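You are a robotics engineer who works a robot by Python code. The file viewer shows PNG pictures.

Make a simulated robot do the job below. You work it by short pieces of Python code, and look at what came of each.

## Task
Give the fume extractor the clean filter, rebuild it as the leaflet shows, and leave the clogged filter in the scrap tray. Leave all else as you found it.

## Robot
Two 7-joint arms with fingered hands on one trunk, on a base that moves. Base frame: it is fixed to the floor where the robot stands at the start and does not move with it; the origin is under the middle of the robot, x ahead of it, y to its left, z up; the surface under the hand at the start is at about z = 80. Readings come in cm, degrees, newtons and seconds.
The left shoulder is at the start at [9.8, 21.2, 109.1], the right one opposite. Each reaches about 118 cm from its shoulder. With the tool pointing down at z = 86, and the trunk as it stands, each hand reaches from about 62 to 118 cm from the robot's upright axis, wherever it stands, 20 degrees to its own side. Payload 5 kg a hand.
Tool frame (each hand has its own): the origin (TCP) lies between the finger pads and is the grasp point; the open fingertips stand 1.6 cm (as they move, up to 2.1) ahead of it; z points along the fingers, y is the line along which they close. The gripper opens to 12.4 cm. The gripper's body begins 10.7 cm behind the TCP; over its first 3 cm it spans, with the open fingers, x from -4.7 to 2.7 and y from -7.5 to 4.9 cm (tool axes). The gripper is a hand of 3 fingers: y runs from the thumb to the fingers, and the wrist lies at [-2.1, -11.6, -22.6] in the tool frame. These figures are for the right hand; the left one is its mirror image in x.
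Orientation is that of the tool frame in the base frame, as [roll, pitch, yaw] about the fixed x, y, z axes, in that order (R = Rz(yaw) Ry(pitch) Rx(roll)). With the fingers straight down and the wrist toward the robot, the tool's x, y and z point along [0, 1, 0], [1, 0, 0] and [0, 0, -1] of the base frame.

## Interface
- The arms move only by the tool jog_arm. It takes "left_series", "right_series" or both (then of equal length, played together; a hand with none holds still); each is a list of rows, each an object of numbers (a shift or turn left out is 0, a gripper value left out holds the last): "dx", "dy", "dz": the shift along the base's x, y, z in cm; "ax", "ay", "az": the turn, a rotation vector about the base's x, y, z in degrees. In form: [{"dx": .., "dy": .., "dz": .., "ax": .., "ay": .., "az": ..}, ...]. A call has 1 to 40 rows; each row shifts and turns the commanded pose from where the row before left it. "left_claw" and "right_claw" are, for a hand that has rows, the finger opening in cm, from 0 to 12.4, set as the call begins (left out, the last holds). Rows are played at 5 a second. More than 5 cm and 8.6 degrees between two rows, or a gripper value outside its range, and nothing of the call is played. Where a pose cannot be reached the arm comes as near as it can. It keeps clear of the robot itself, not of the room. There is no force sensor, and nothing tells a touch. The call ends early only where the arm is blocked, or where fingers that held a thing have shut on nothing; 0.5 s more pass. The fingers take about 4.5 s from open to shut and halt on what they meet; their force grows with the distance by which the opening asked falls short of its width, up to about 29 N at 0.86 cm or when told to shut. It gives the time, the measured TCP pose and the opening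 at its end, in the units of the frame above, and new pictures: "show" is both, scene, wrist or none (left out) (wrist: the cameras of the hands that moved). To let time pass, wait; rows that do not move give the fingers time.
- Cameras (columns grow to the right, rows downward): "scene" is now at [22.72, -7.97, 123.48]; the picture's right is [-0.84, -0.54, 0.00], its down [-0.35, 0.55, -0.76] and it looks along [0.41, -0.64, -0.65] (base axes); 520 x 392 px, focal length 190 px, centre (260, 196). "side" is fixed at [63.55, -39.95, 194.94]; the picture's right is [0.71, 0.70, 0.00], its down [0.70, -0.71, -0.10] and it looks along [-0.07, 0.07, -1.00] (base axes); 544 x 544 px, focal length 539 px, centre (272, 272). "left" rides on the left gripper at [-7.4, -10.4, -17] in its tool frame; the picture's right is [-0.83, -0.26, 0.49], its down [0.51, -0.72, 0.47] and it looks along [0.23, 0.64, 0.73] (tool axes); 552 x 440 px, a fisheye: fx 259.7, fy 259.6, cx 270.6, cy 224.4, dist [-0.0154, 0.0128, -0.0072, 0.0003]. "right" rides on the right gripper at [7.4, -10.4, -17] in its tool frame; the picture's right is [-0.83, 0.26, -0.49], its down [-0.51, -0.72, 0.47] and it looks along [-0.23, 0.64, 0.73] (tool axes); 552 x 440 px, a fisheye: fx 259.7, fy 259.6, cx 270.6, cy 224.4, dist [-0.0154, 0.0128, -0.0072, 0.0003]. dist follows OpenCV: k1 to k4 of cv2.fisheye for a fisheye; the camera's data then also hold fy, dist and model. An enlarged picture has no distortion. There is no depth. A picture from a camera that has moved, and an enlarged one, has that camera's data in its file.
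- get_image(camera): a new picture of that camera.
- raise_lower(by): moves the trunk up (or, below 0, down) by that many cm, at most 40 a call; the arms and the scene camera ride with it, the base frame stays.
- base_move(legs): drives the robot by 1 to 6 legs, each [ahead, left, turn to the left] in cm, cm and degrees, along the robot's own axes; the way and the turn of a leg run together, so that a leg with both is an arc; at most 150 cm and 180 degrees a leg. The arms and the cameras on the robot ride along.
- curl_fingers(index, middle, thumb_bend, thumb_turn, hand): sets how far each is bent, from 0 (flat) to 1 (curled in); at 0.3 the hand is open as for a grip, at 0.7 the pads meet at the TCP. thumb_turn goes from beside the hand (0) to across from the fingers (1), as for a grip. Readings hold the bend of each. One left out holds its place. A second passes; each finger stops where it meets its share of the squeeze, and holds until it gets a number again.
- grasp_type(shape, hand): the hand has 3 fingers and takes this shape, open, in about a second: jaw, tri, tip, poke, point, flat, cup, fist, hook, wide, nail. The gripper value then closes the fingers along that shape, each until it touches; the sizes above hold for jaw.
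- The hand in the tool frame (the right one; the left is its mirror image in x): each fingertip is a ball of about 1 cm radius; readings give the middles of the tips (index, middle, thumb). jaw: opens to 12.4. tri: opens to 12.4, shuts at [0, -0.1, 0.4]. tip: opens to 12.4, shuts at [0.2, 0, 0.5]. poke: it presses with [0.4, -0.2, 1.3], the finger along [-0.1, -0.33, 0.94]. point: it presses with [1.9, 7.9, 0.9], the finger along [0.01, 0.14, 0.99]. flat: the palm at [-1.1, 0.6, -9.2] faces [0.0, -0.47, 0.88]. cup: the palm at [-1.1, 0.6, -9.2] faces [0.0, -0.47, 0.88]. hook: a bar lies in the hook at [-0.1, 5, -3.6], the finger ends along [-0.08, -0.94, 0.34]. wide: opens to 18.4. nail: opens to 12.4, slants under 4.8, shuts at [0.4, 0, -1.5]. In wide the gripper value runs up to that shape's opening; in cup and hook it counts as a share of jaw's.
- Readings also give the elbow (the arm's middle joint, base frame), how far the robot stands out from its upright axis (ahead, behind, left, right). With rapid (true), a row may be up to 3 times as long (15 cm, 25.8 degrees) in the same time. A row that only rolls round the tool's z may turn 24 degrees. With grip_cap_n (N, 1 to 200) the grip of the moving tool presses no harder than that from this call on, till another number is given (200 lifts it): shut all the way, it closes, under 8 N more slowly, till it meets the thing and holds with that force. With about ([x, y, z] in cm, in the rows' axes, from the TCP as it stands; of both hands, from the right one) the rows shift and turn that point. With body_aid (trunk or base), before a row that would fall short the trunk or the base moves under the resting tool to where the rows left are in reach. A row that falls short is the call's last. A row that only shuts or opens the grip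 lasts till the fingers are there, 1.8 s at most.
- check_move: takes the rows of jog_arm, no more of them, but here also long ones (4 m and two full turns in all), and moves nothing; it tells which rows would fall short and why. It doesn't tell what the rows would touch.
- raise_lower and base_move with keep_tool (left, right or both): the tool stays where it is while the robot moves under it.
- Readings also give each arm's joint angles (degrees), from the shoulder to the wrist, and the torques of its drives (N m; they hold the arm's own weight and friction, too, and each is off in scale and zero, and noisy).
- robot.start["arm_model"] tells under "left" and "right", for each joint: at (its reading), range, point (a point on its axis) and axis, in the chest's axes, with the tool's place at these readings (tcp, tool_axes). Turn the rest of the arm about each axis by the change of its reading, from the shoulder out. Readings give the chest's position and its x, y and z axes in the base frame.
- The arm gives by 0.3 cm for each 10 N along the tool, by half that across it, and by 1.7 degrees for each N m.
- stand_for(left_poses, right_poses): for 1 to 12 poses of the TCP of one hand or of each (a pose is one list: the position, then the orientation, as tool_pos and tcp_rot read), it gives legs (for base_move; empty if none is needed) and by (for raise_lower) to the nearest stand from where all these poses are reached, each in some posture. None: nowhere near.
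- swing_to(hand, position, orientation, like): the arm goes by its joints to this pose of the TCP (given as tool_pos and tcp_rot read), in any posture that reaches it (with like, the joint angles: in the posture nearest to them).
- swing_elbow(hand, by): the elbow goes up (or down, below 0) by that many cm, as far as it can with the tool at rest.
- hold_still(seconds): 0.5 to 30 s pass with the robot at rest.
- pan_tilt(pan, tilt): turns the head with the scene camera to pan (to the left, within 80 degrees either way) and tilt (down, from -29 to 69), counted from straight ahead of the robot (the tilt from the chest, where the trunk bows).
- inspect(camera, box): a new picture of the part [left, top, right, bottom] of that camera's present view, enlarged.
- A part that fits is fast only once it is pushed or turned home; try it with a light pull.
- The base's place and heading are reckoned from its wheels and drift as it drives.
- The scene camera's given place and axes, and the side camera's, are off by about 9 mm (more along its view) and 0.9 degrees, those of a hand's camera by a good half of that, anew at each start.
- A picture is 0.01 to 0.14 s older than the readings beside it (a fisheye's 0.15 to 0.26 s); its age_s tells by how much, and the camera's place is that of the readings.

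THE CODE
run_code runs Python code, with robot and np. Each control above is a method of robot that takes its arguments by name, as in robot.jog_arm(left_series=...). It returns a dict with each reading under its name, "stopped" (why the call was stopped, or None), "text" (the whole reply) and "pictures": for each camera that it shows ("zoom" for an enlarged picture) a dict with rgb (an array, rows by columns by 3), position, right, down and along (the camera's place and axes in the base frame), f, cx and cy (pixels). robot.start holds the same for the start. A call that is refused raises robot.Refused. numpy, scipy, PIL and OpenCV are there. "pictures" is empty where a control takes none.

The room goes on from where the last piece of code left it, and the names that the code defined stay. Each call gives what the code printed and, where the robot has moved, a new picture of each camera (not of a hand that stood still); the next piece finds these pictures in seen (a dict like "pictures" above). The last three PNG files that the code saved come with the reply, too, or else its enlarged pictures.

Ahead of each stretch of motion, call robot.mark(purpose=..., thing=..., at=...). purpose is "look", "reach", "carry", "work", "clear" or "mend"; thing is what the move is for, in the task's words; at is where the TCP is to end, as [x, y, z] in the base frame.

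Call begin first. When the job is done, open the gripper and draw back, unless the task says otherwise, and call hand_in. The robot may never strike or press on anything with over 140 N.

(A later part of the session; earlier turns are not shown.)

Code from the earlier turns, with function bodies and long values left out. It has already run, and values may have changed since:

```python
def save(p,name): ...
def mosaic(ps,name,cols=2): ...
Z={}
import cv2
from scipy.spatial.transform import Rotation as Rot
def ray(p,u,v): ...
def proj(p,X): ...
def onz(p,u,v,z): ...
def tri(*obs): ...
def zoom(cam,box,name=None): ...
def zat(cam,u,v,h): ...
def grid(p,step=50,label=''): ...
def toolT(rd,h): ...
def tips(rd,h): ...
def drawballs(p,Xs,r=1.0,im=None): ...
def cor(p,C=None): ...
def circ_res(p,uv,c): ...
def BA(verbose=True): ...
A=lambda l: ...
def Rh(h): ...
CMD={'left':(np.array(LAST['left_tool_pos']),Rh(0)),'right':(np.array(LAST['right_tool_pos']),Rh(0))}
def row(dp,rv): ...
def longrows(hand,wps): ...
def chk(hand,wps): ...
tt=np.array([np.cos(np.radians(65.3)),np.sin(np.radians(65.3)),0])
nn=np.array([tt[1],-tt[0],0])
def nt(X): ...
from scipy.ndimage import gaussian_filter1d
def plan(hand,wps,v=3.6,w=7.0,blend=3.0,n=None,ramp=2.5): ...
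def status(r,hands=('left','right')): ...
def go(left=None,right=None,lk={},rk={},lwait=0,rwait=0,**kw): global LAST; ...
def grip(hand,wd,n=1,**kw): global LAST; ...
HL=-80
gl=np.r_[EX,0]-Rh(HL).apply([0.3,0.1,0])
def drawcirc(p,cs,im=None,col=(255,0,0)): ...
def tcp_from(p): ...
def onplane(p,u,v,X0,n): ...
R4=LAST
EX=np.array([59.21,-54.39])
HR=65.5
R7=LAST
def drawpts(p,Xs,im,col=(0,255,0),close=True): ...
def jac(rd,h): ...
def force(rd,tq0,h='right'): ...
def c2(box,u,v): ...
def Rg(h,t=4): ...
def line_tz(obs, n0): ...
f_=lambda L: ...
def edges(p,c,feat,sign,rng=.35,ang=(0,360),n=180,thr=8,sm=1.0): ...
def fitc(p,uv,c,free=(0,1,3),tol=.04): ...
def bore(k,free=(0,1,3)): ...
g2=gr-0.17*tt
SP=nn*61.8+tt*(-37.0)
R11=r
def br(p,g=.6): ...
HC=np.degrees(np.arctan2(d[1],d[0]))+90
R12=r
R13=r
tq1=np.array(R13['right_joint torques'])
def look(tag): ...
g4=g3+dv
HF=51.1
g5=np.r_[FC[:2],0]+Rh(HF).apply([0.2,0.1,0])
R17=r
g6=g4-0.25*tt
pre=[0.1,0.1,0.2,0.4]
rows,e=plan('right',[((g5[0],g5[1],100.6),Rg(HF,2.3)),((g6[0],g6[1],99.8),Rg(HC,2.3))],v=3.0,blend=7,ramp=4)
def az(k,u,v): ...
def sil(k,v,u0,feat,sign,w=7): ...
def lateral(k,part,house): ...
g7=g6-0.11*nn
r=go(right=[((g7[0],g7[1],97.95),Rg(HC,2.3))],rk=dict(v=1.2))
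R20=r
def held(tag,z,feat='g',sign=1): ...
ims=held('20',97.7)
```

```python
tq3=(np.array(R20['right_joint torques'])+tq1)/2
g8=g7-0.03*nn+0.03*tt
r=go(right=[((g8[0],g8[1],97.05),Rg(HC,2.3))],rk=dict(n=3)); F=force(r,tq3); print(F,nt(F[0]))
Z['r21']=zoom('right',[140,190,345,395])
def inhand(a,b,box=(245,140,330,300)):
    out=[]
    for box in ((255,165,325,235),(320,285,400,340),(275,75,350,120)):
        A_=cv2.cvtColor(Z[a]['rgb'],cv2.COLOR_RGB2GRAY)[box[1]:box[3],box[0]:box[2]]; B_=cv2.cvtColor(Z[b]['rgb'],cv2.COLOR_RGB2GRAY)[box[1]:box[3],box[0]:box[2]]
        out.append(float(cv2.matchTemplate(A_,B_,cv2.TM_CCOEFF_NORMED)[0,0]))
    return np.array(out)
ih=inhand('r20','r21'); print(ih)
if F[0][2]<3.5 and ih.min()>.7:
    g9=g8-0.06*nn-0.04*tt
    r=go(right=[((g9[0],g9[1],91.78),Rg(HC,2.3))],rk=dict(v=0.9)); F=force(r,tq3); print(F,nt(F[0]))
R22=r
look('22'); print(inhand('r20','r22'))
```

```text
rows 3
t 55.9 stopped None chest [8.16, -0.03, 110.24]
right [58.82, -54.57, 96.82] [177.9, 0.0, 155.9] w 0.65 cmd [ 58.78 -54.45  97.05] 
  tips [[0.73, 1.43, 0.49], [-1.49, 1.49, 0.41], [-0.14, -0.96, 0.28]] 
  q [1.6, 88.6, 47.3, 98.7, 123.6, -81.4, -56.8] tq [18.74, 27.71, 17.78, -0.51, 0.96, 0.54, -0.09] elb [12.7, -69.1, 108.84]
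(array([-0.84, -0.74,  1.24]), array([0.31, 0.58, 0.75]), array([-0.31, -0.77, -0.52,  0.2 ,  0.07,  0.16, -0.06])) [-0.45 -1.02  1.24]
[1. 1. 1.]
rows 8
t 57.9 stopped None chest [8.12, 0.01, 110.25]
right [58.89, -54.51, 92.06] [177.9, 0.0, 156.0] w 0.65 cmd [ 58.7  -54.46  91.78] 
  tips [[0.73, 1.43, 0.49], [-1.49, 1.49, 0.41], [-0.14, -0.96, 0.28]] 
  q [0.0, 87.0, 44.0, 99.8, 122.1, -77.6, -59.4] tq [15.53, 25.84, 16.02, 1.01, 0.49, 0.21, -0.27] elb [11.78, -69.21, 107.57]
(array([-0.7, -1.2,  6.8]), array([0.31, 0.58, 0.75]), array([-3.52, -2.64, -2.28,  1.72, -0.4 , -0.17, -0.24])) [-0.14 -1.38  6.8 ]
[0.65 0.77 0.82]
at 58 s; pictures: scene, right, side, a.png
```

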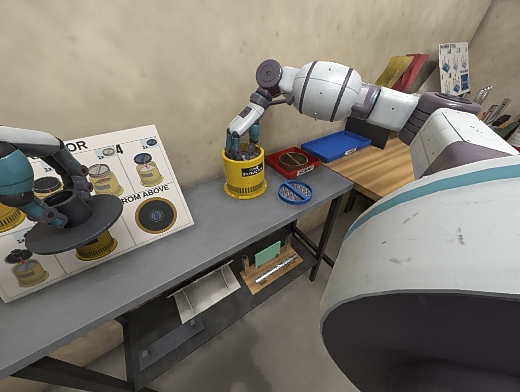

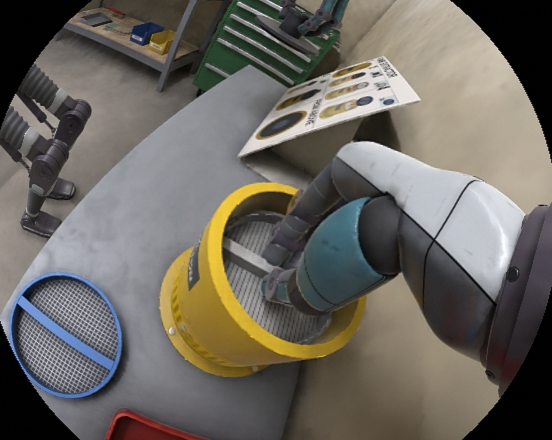

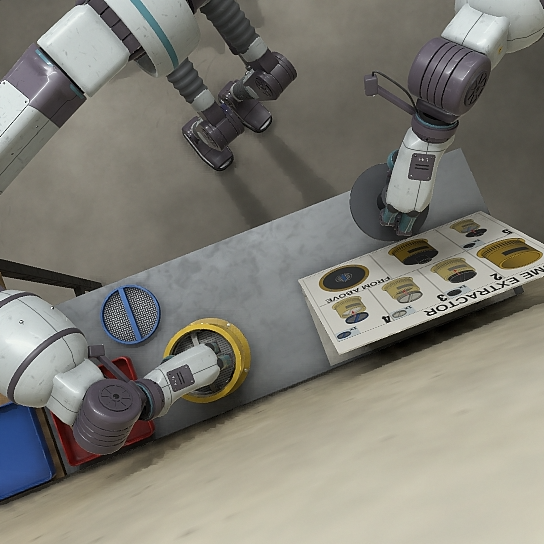

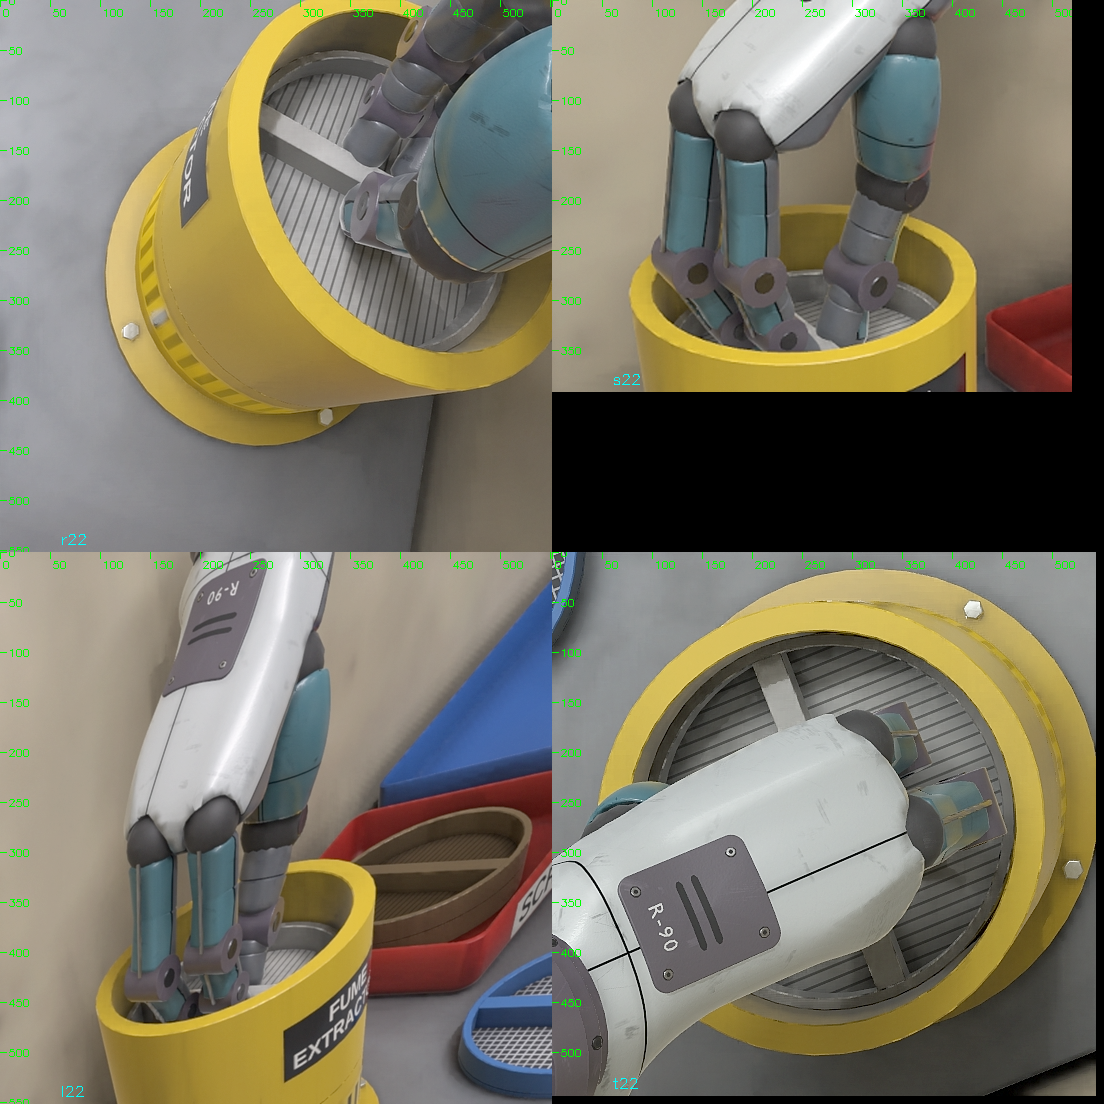

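```python
X=np.array([onz(cor(Z['t13s']),u+.5,v+.5,82.03) for u,v in [(190,140),(216,131),(298,433),(325,423)]]); d=X[2]+X[3]-X[0]-X[1]
print(nt(X.mean(0)),nt(SP),np.degrees(np.arctan2(d[1],d[0]))+90)
HS=65.9
robot.mark(purpose='clear',thing='clean filter',at=[g9[0],g9[1],97])
r=grip('right',2.3)
robot.mark(purpose='reach',thing='blue screen on the bench',at=[SP[0],SP[1],82.1])
r=go(right=[((g9[0],g9[1],99.5),Rg(HC,2.3)),((SP[0],SP[1],98.5),Rg(HS,2.3)),((SP[0],SP[1],84.8),Rg(HS,2.3))],rk=dict(v=3.6,blend=[3,8])); R23=r
Z['r23']=zoom('right',[140,190,345,395]); Z['s23']=zoom('scene',[262,160,332,225]); Z['l23']=zoom('left',[430,70,500,140]); Z['t23']=zoom('side',[155,315,250,410]); Z['s23b']=zoom('scene',[220,135,268,172]); Z['l23b']=zoom('left',[345,25,425,105])
mosaic([grid(Z[k],label=k) for k in ('r23','s23','l23')]+[grid(br(Z[k],.8),label=k) for k in ('t23','s23b','l23b')],'a.png',3)
```

```text
[ 62.08 -37.15  82.03] [ 61.8 -37.    0. ] 66.265719390714
t 59.4 stopped None chest [8.13, 0.02, 110.24]
right [58.68, -54.36, 91.81] [177.9, 0.0, 156.0] w 2.97 cmd [ 58.7  -54.46  91.78] 
  tips [[0.85, 2.17, 0.52], [-1.58, 2.27, 0.47], [-0.01, -2.52, 0.36]] 
  q [0.0, 87.0, 43.9, 99.9, 122.2, -77.5, -59.4] tq [15.86, 26.12, 16.65, -0.85, 0.09, -0.14, -0.16] elb [11.78, -69.21, 107.57]
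rows 13
t 62.4 stopped None chest [8.16, -0.03, 110.23]
right [40.67, -59.52, 84.61] [177.9, -0.1, 156.0] w 2.3 cmd [ 40.68 -59.44  84.8 ] 
  tips [[0.83, 2.06, 0.45], [-1.58, 2.13, 0.46], [0.0, -2.29, 0.37]] 
  q [1.4, 57.0, 58.1, 111.7, 107.8, -100.2, -61.3] tq [4.94, 26.41, 15.86, 5.44, 0.89, 0.37, -0.02] elb [-2.16, -63.19, 88.53]
at 62 s; pictures: scene, right, side, a.png
```

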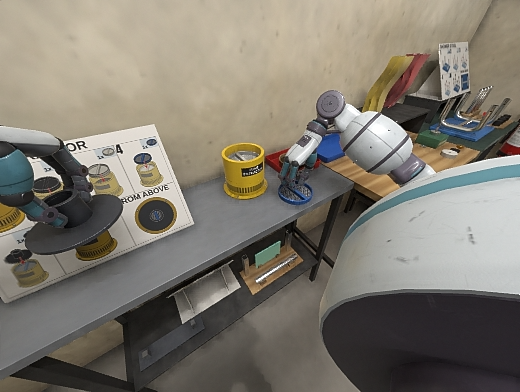

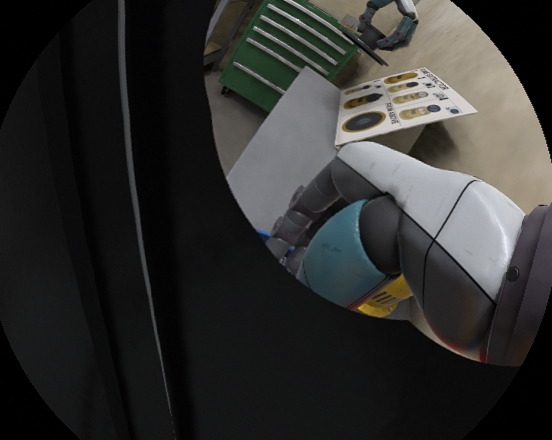

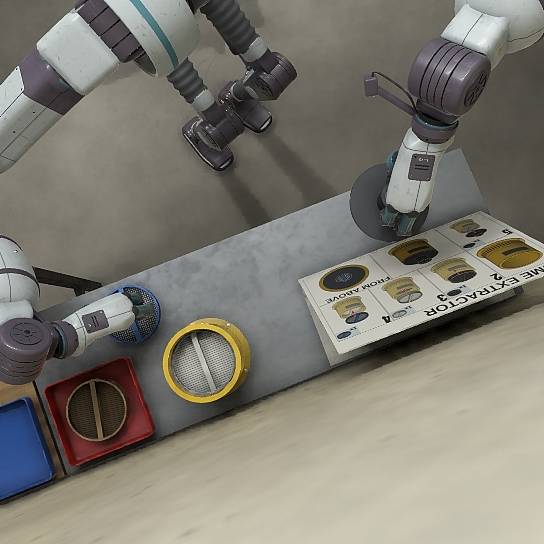

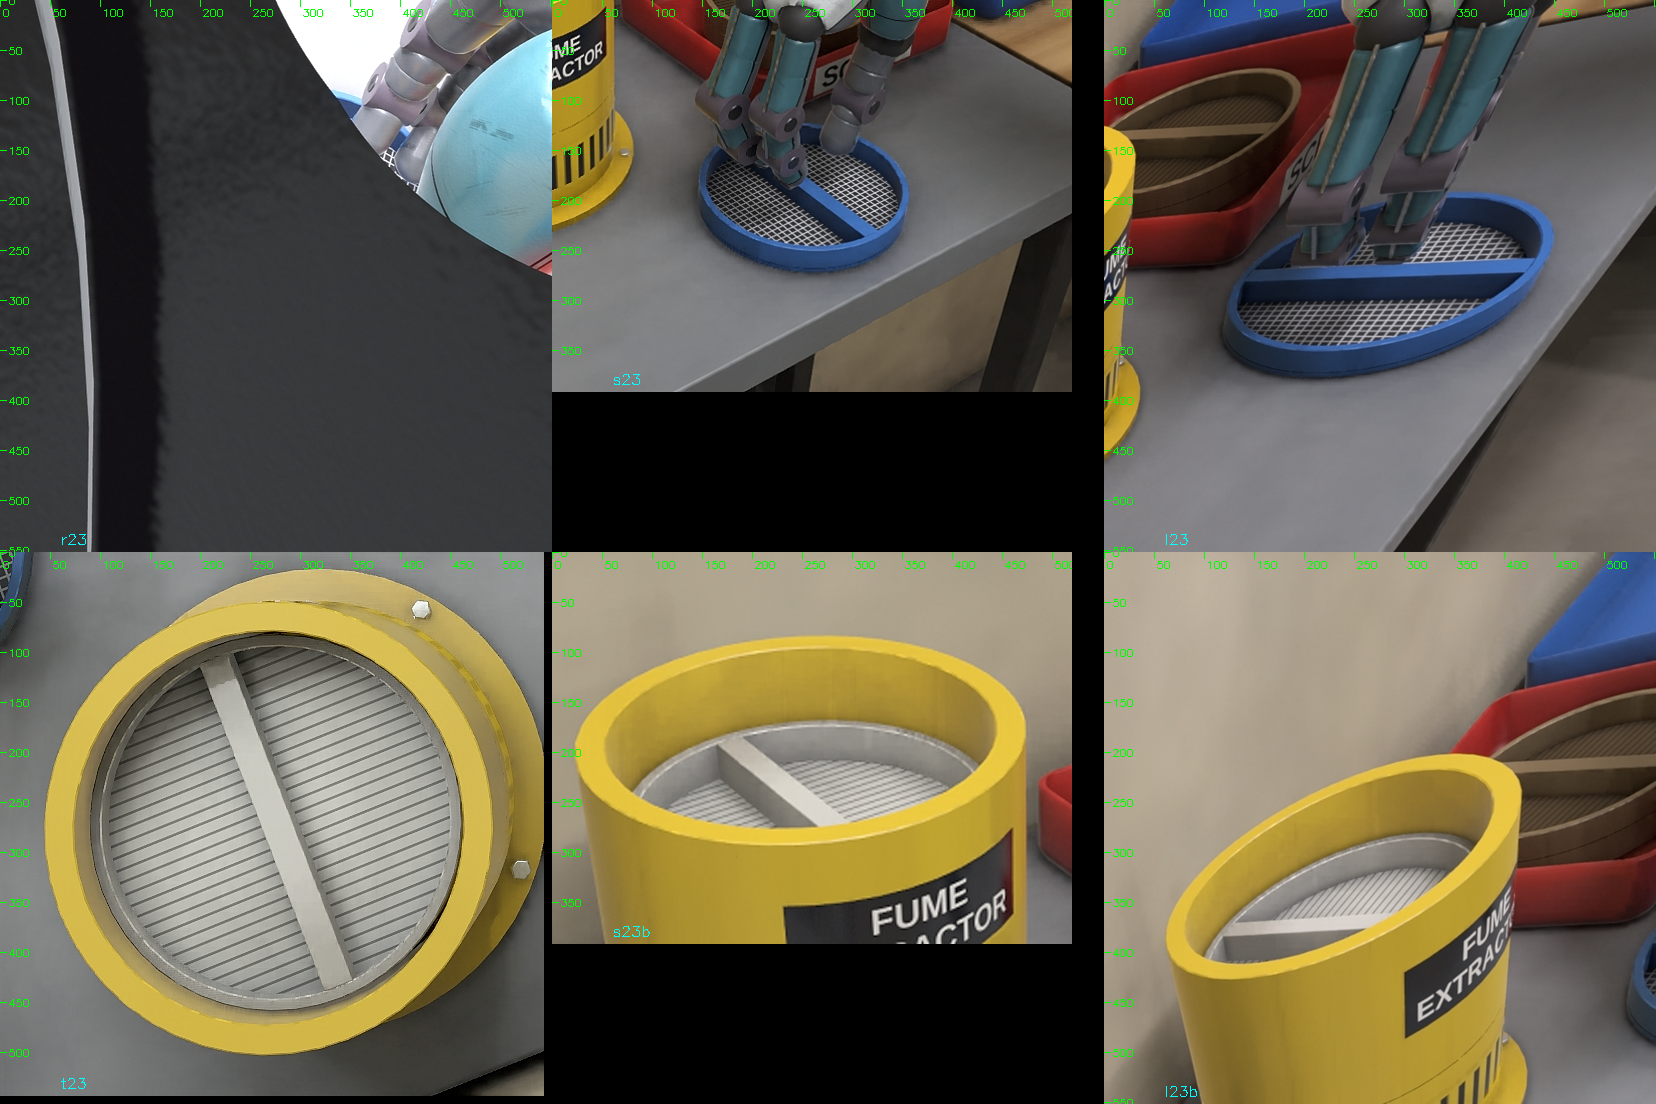

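```python
def chain(rd,h='right'):
    m=robot.start['arm_model'][h]; pts=np.array(m['point'],float); ax=np.array(m['axis'],float)
    dq=np.radians(np.array(rd[h+'_joint angles'])-m['at'])
    for i in range(7):
        R=Rot.from_rotvec(ax[i]*dq[i]); o=pts[i].copy()
        for j in range(i+1,7): pts[j]=o+R.apply(pts[j]-o); ax[j]=R.apply(ax[j])
    C=np.array(rd['chest axes']).T; return pts@C.T+rd['chest position'],ax@C.T
for nm,rd in (('start',robot.start),('R4',R4),('R7',R7),('R13',R13),('R17',R17),('R11',R11),('R12',R12),('R23',R23)):
    pts,ax=chain(rd); R,t=toolT(rd,'right'); com=t+R@[-1.5,-5,-14]; cam=t+R@[7.4,-10.4,-17]
    g=[float(np.cross(ax[j],com-pts[j])[2]) for j in (4,5,6)]
    v=cam-pts[5]; al=v@ax[4]
    print(nm,np.array(g),rd['right_joint torques'][4:],'cam',round(al,1),round(np.linalg.norm(v-al*ax[4]),1))
Z['x1']=zoom('scene',[290,80,420,200]); Z['x2']=zoom('side',[0,230,170,400]); Z['x3']=zoom('left',[420,0,530,110])
mosaic([grid(Z[k]) for k in ('x1','x2','x3')],'a.png',3)
```

```text
start [-1.31  6.43  0.4 ] [-0.71, 1.07, -0.03] cam -1.5 11.1
R4 [5.72 3.41 0.45] [0.63, 0.48, -0.09] cam -8.5 7.2
R7 [5.94 3.49 0.42] [1.02, 0.35, -0.05] cam -8.4 7.1
R13 [6.04 3.18 0.39] [0.85, 0.39, 0.04] cam -8.2 7.4
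R17 [2.65 6.27 0.34] [0.28, 1.05, -0.16] cam -2.3 10.8
R11 [6.22 2.56 0.48] [0.8, 0.32, -0.2] cam -10.3 4.3
R12 [6.13 2.66 0.38] [0.9, 0.25, -0.1] cam -10.2 4.2
R23 [6.08 2.88 0.36] [0.89, 0.37, -0.02] cam -10.2 4.1
at 62 s; pictures: a.png
```

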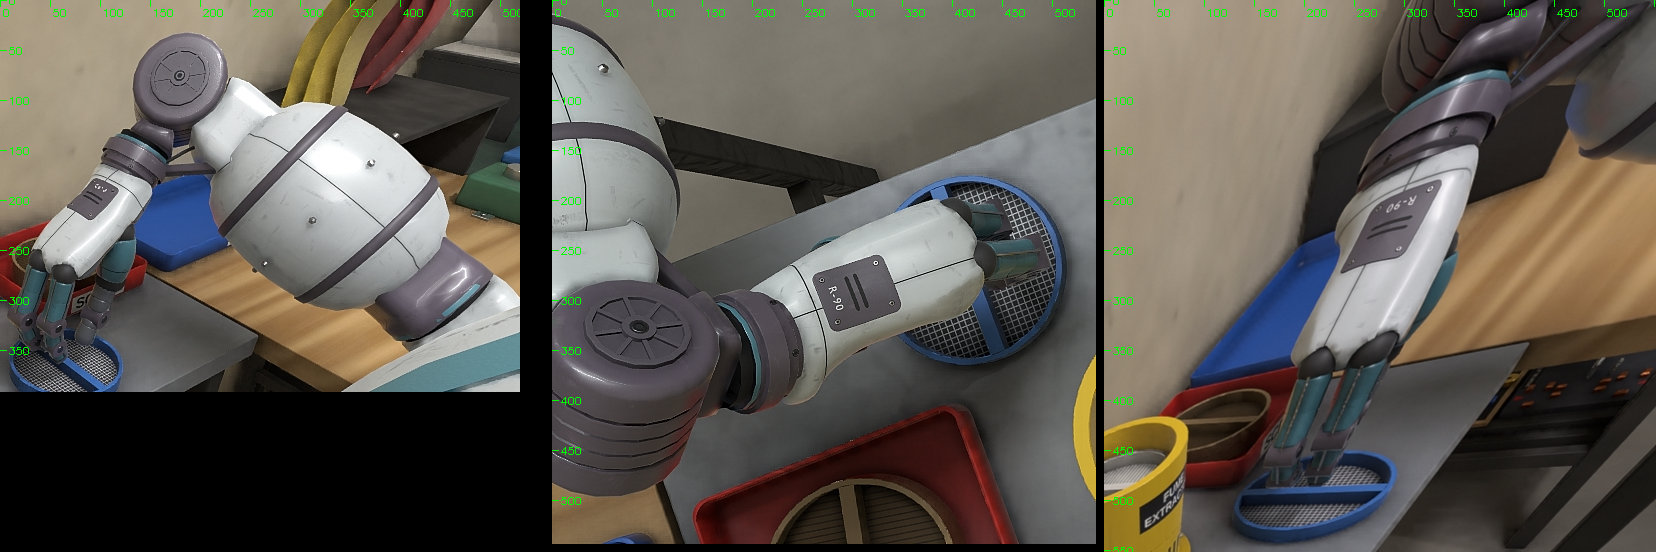

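```python
tq4=np.array(R23['right_joint torques'])
r=go(right=[((SP[0],SP[1],82.0),Rg(HS,2.3))],rk=dict(v=1.5)); F=force(r,tq4); print(F)
if 4<F[0][2]<16:
    r=grip('right',0,grip_cap_n=16); F=force(r,tq4); print(F)
R24=r
Z['r24']=zoom('right',[140,190,345,395]); Z['s24']=zoom('scene',[272,170,320,210]); Z['l24']=zoom('left',[435,80,490,135])
mosaic([grid(Z[k],label=k) for k in ('r24','s24','l24','r11')],'a.png',2)
```

```text
rows 4
t 63.5 stopped None chest [8.17, 0.05, 110.3]
right [40.74, -59.44, 82.28] [178.1, 0.1, 156.0] w 2.3 cmd [ 40.68 -59.44  82.  ] 
  tips [[0.83, 2.06, 0.45], [-1.58, 2.13, 0.46], [0.0, -2.29, 0.37]] 
  q [1.2, 55.7, 56.0, 111.5, 105.9, -98.8, -63.3] tq [1.1, 24.96, 11.21, 4.31, 0.44, 0.29, -0.17] elb [-2.16, -62.26, 87.82]
(array([-1.28, -2.55,  9.99]), array([0.31, 0.6 , 0.85]), array([-3.84, -1.45, -4.65, -1.13, -0.45, -0.08, -0.15]))
t 65.0 stopped None chest [8.2, 0.03, 110.29]
right [40.72, -59.28, 82.09] [178.0, 0.0, 156.0] w 0.7 cmd [ 40.68 -59.44  82.  ] 
  tips [[0.84, 1.12, 0.34], [-1.6, 1.2, 0.42], [-0.04, -1.46, 0.27]] 
  q [1.2, 55.7, 56.0, 111.5, 105.9, -98.8, -63.4] tq [2.42, 25.9, 13.42, 4.61, 0.46, 0.31, -0.22] elb [-2.16, -62.26, 87.82]
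(array([-0.85, -0.3 ,  5.89]), array([0.31, 0.6 , 0.85]), array([-2.52, -0.51, -2.44, -0.83, -0.43, -0.06, -0.2 ]))
at 65 s; pictures: scene, right, side, a.png
```

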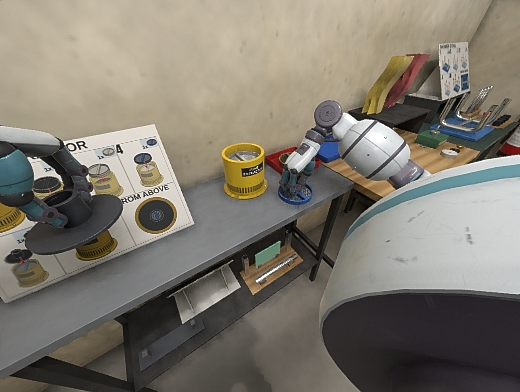

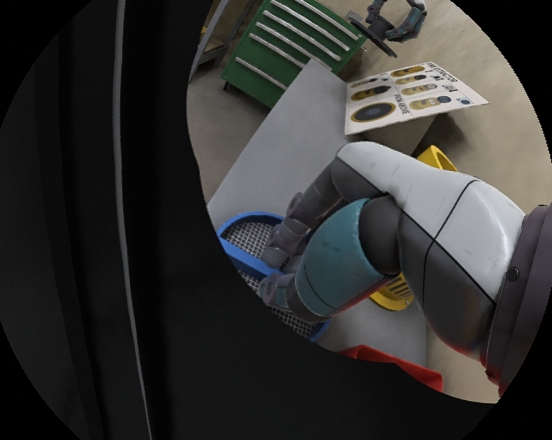

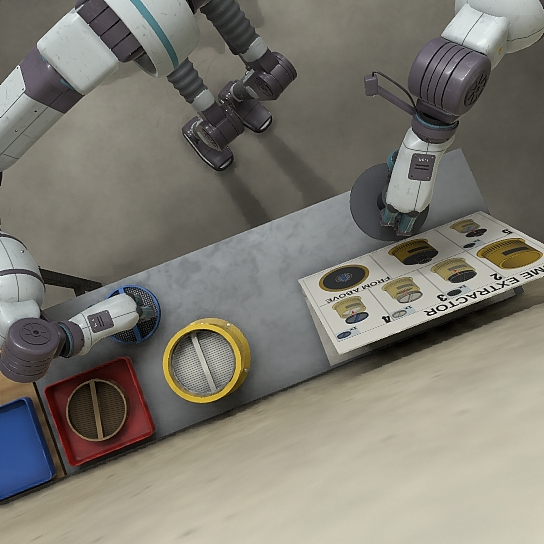

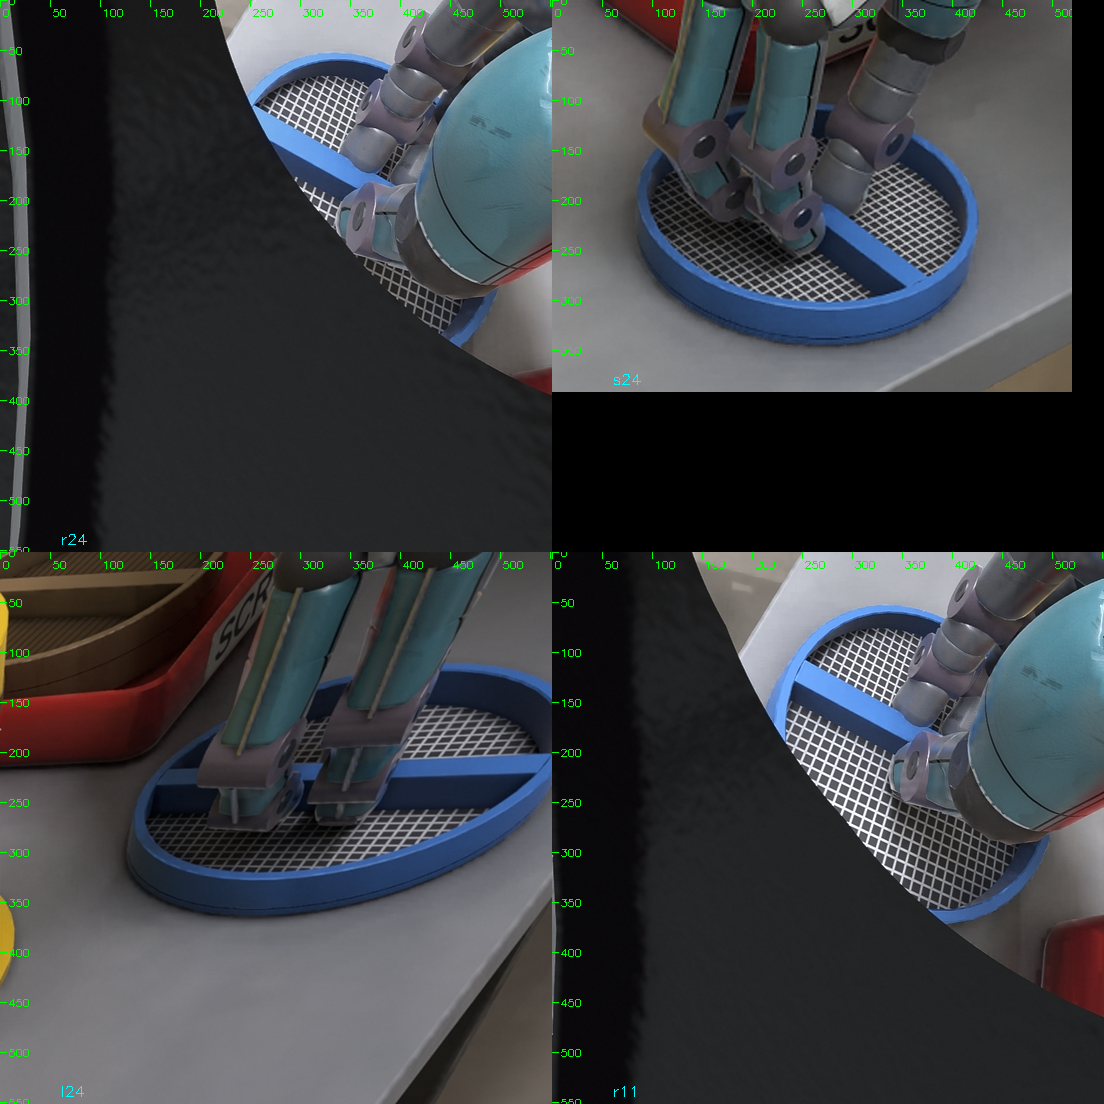

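```python
robot.mark(purpose='carry',thing='blue screen, into the fume extractor',at=[g2[0],g2[1],93.7])
pre=[0.1,0.1,0.2,0.4]
CMD['right']=(CMD['right'][0]+[0,0,sum(pre)],CMD['right'][1])
rows,e=plan('right',[((SP[0],SP[1],99.5),Rg(HS,2.3)),((g2[0],g2[1],99.5),Rg(HR,2.3)),((g2[0],g2[1],97.0),Rg(HR,2.3))],v=3.0,blend=[8,4],ramp=4)
r=robot.jog_arm(right_series=[{'dz':d} for d in pre]+rows); CMD['right']=e; LAST=r; status(r,['right']); R25=r
Z['r25']=zoom('right',[140,190,345,395]); Z['s25']=zoom('scene',[214,118,274,166]); Z['l25']=zoom('left',[335,5,425,95]); Z['t25']=zoom('side',[150,315,250,415])
ims=held('25',96.75,'b',1)
mosaic(ims+[grid(Z[k]) for k in ('s25','l25')],'a.png')
```

```text
t 69.3 stopped None chest [8.18, 0.04, 110.19]
right [59.16, -54.13, 96.78] [177.7, -0.2, 155.6] w 0.64 cmd [ 59.05 -54.26  97.  ] 
  tips [[0.73, 1.04, 0.45], [-1.43, 1.11, 0.4], [-0.04, -1.46, 0.27]] 
  q [2.5, 88.9, 46.1, 98.8, 123.9, -80.7, -56.3] tq [18.25, 28.86, 17.95, -0.89, 0.91, 0.36, -0.15] elb [12.55, -69.06, 109.25]
t25 [-0.02  0.04  2.25] 5.7483293537729 6.246329704448486 123
r25 [-0.   -0.04  2.25] 5.686991339719162 6.204885190950867 112
at 69 s; pictures: scene, right, side, a.png
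```

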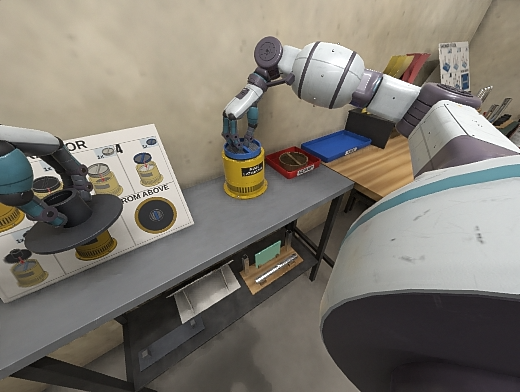

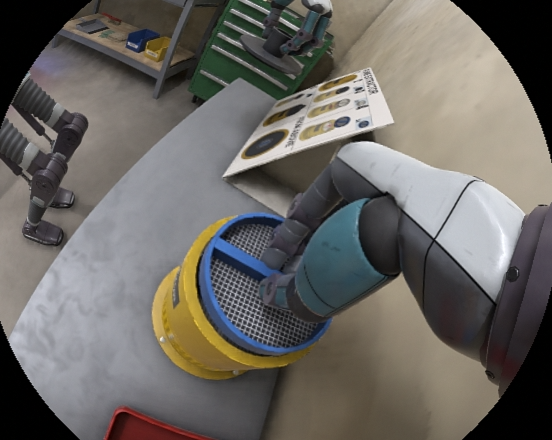

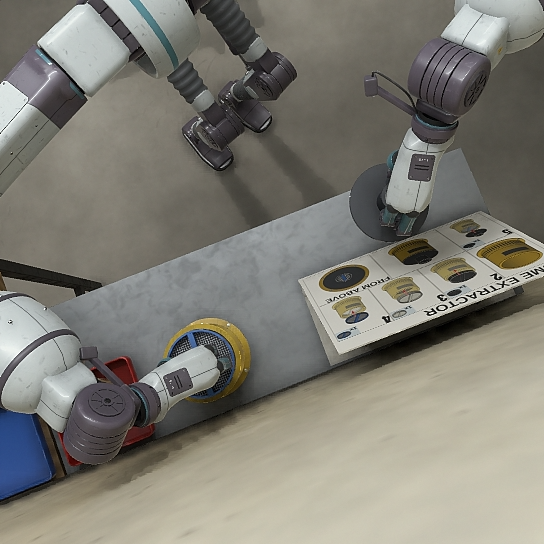

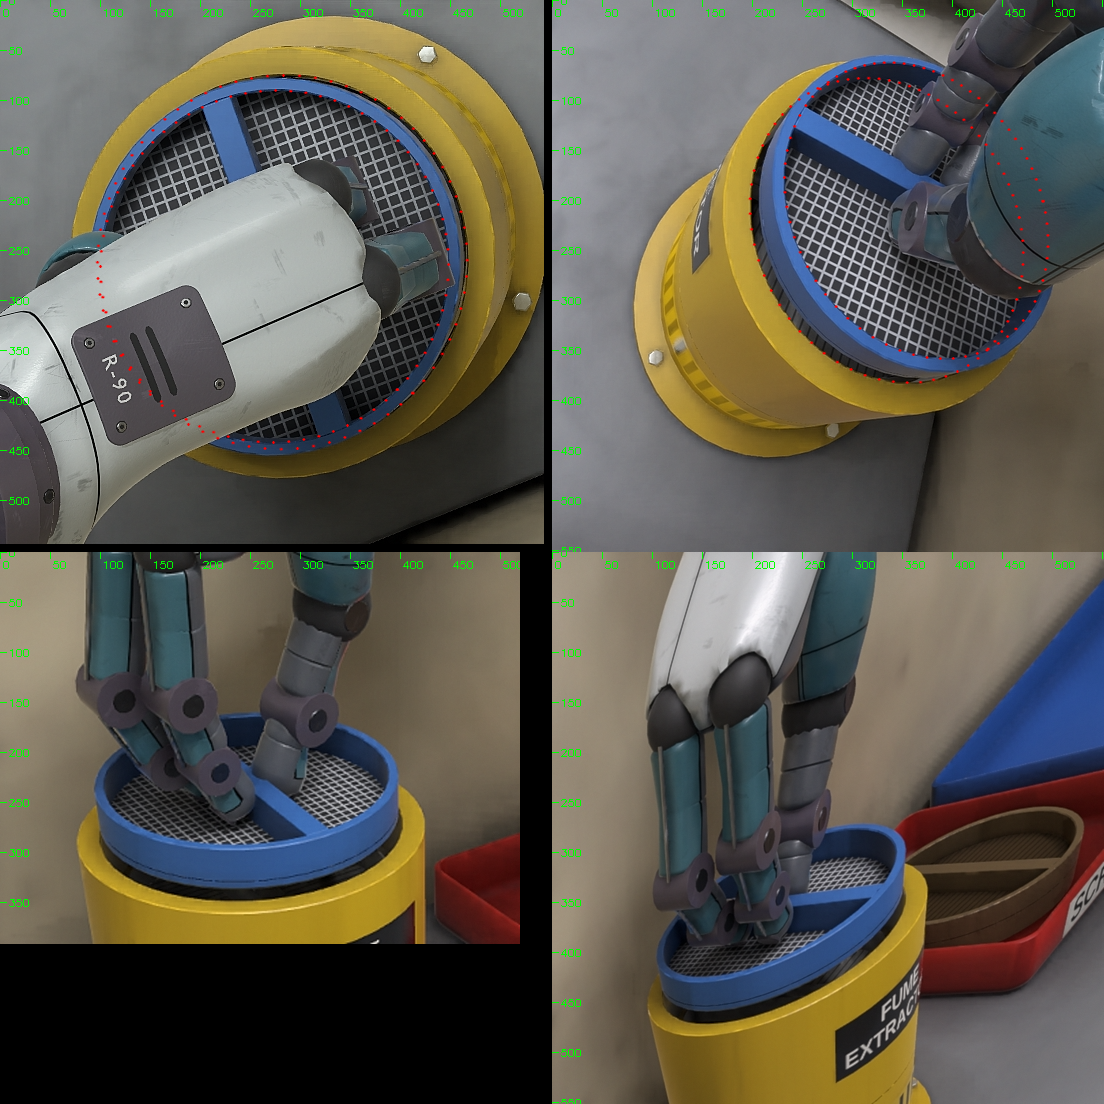

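```python
dv=-0.04*tt
ds=[-.3,-.3,-.4,-.6,-.6,-.5,-.3,-.15]
rows=[row(np.r_[dv[:2],-.3],np.zeros(3))]+[{'dz':d} for d in ds]
r=robot.jog_arm(right_series=rows); CMD['right']=(CMD['right'][0]+np.r_[dv[:2],-.3+sum(ds)],CMD['right'][1]); LAST=r; status(r,['right']); R26=r
F=force(r,tq3); print(F,nt(F[0]))
Z['r26']=zoom('right',[140,190,345,395]); Z['s26']=zoom('scene',[222,128,266,166]); Z['l26']=zoom('left',[345,15,420,90]); Z['l26lid']=zoom('left',[215,205,395,385])
mosaic([grid(Z[k],label=k) for k in ('r26','s26','l26','r9','s9','l9')],'a.png',3)
mosaic([grid(br(Z[k],.7),label=k) for k in ('l2','l3','l26lid')],'b.png',3)
```

```text
t 71.2 stopped None chest [8.04, -0.01, 110.26]
right [59.0, -54.33, 93.63] [177.7, -0.1, 155.5] w 0.64 cmd [ 59.03 -54.3   93.55] 
  tips [[0.73, 1.04, 0.45], [-1.43, 1.11, 0.4], [-0.04, -1.46, 0.27]] 
  q [1.5, 87.8, 44.2, 99.5, 122.9, -78.4, -58.0] tq [14.49, 26.33, 15.13, 0.56, 0.32, 0.27, -0.11] elb [12.44, -69.14, 107.95]
(array([-1.01, -2.03,  8.11]), array([0.31, 0.59, 0.75]), array([-4.56, -2.15, -3.17,  1.27, -0.57, -0.11, -0.08])) [-0.07 -2.27  8.11]
at 71 s; pictures: scene, right, side, a.png, b.png
```

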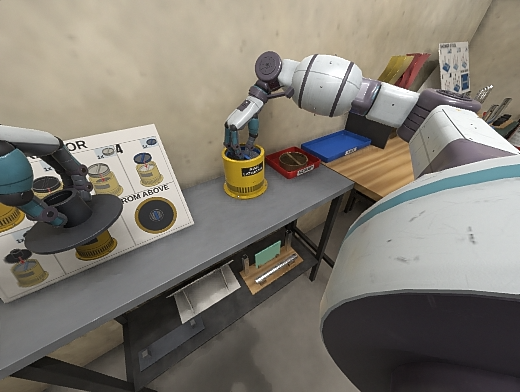

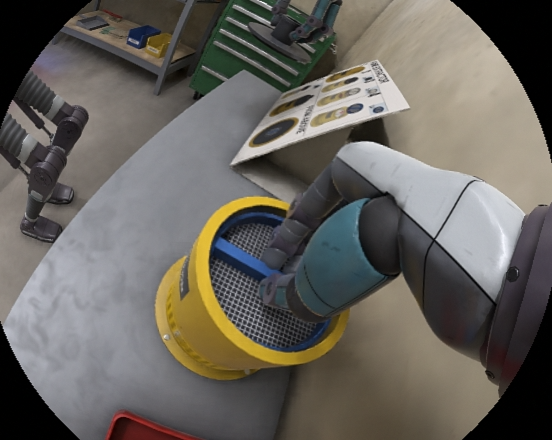

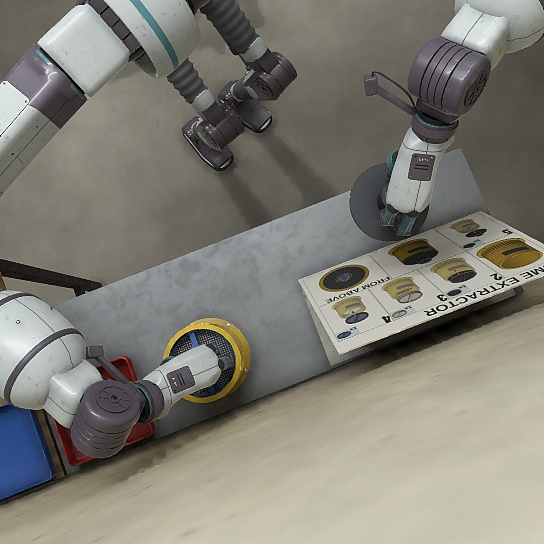

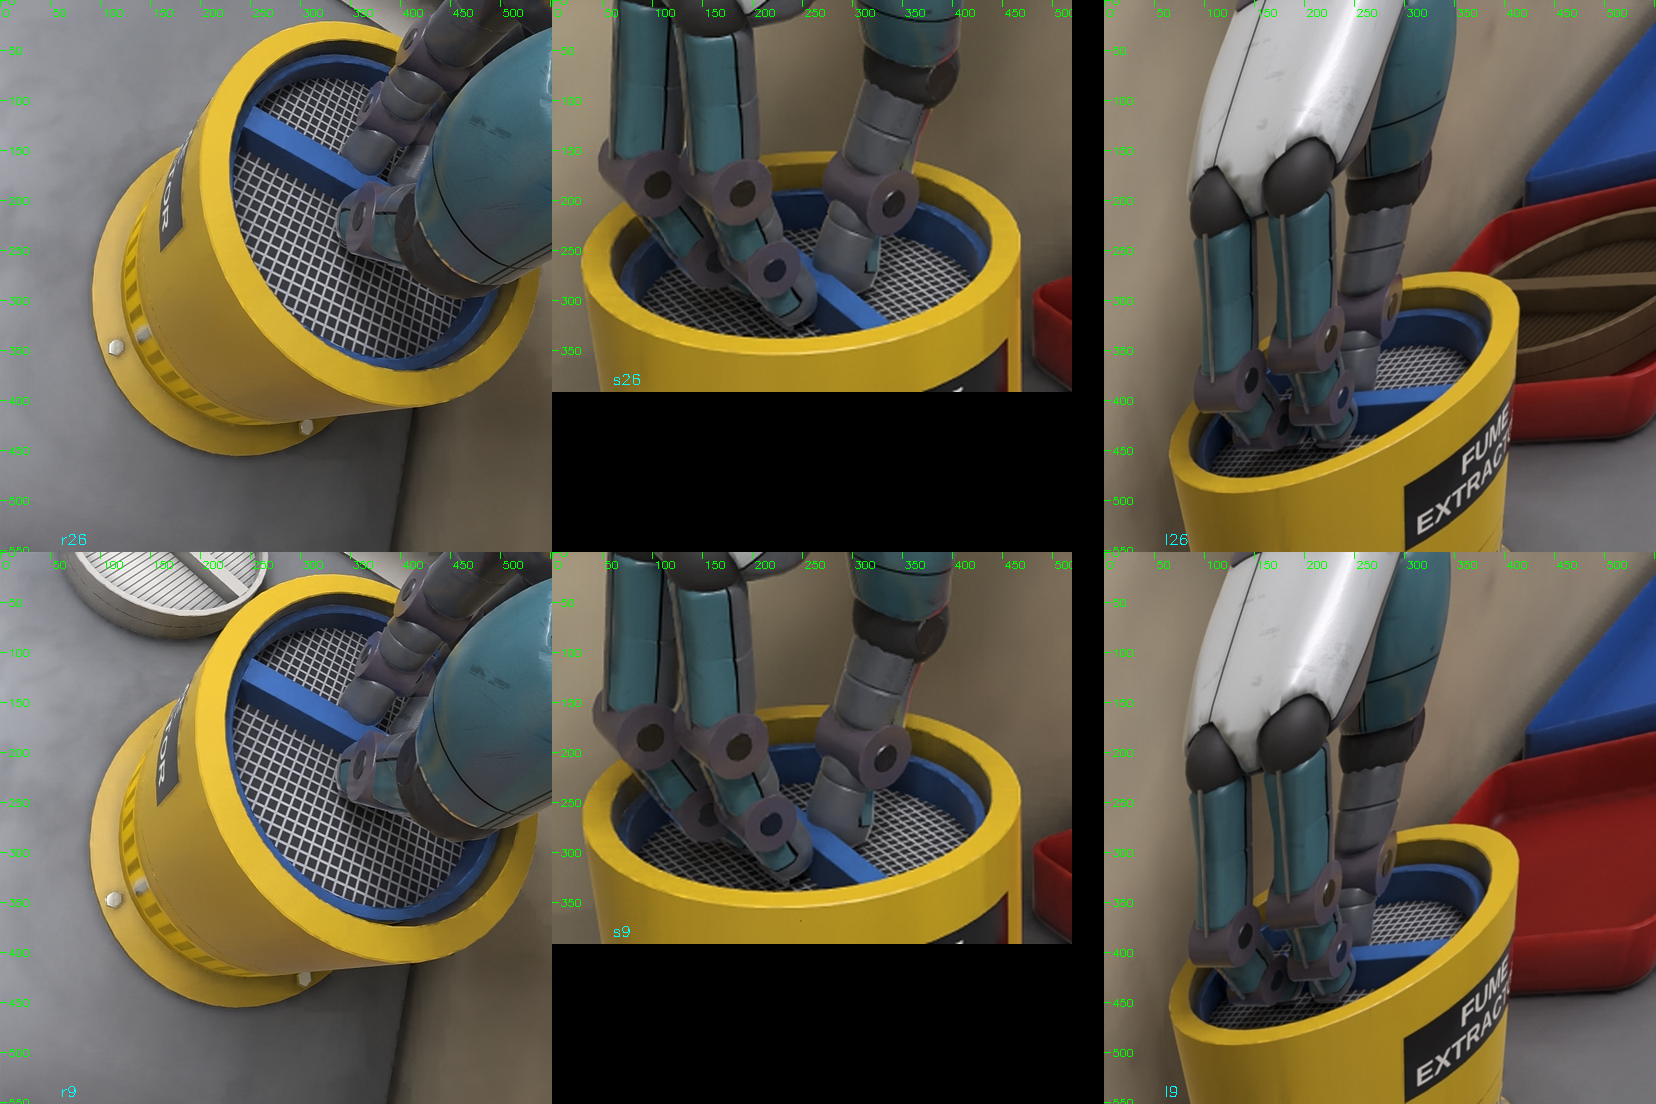

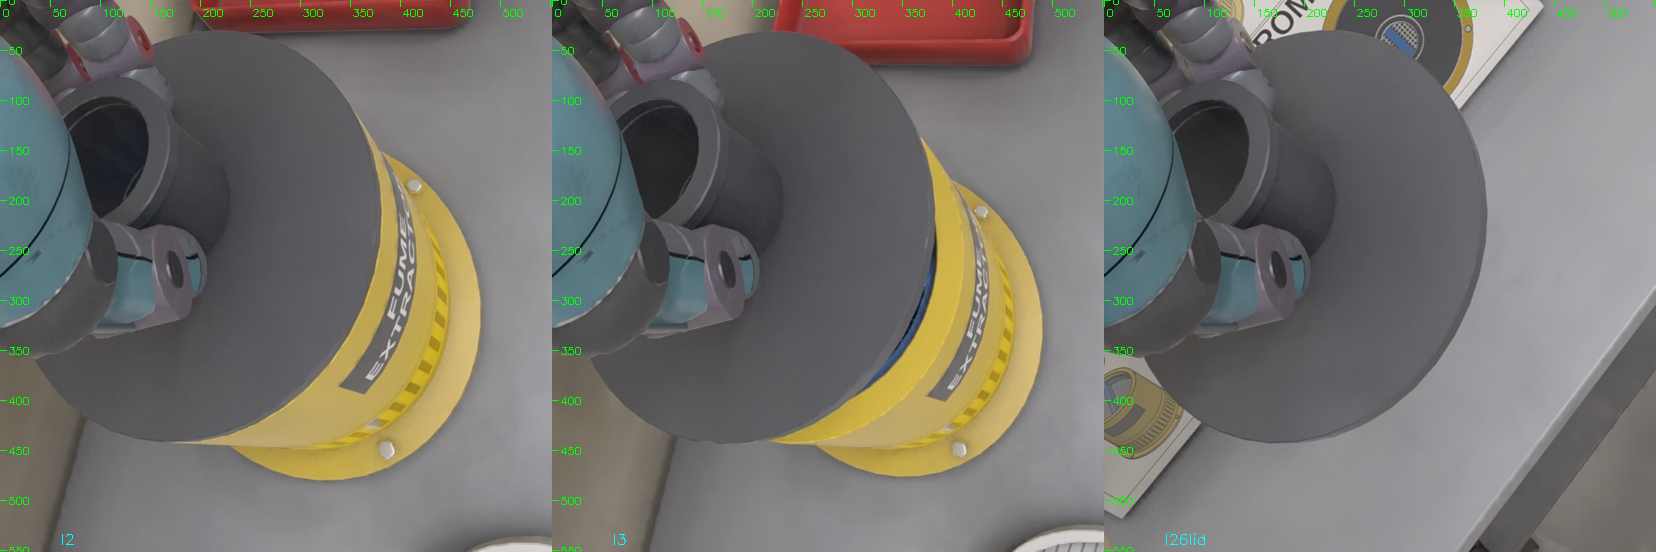

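```python
p=CMD['right'][0]
RW=[((p[0],p[1],101),Rg(HR,2.3)),((44,-68,106),22)]
LW=[((55,-31,103),-65),((gl[0],gl[1],102.5),HL),((gl[0],gl[1],99.3),HL)]
assert 'every row' in chk('right',RW)['text'] and 'every row' in chk('left',LW)['text']
robot.mark(purpose='clear',thing='blue screen',at=[44,-68,106])
r=grip('right',2.3)
robot.mark(purpose='carry',thing='lid, back onto the fume extractor',at=[58.85,-54.45,97.9])
r=go(left=LW,right=RW,lk=dict(blend=[12,4],ramp=3),rk=dict(blend=3.5),right_claw=8.0); R27=r
Z['l27']=zoom('left',[215,205,395,385]); Z['s27']=zoom('scene',[214,122,274,170]); Z['t27']=zoom('side',[150,315,250,415])
pr=robot.get_image(camera='right')['pictures']['right']; pr['cam']='right'; u,v=proj(cor(pr),np.r_[EX,95])[0]; Z['r27']=zat('right',u,v,70)
mosaic([grid(br(Z[k],.75),label=k) for k in ('l27','s27','r27','t27')],'a.png',2)
```

```text
every row is in reach
right fingertips at the last pose, as now bent (base frame): [[44.7, -66.8, 105.4], [45.6, -69.0, 105.5], [42.7, -68.5, 105.6]]
every row is in reach
left fingertips at the last pose, as now bent (base frame): [[58.5, -57.2, 99.0], [60.8, -56.9, 99.0], [58.3, -51.4, 99.2]]
t 72.9 stopped None chest [8.06, 0.03, 110.25]
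right [59.02, -54.21, 93.65] [177.8, -0.2, 155.6] w 2.67 cmd [ 59.03 -54.3   93.55] 
  tips [[0.91, 2.13, 0.47], [-1.44, 2.15, 0.47], [0.03, -2.54, 0.35]] 
  q [1.5, 87.9, 44.2, 99.6, 122.8, -78.4, -57.8] tq [14.36, 25.16, 15.24, -0.38, -0.26, -0.29, -0.17] elb [12.12, -69.07, 108.15]
rows 16
t 76.6 stopped None chest [8.19, 0.07, 110.35]
left [58.53, -54.42, 99.57] [-179.8, 0.1, 10.2] w 3.78 cmd [ 58.68 -54.25  99.3 ] 
  tips [[-0.76, 2.67, 0.54], [1.61, 2.82, 0.53], [-0.01, -3.06, 0.33]] 
  q [139.6, -20.6, -88.7, 64.8, 98.8, -55.7, 7.2] tq [55.5, 3.58, 15.95, -9.49, -0.46, 1.48, -0.1] elb [52.04, 1.15, 119.6]
right [43.91, -67.99, 105.6] [-180.0, 0.0, 112.2] w 7.83 cmd [ 44. -68. 106.] 
  tips [[0.83, 5.01, 0.48], [-1.51, 4.91, 0.43], [-0.03, -4.98, 0.39]] 
  q [7.4, 69.0, 74.9, 105.5, 97.0, -102.9, -20.0] tq [6.82, 32.69, 13.41, 2.19, 0.33, 1.0, -0.14] elb [4.01, -66.97, 96.53]
at 77 s; pictures: scene, right, left, side, a.png
```

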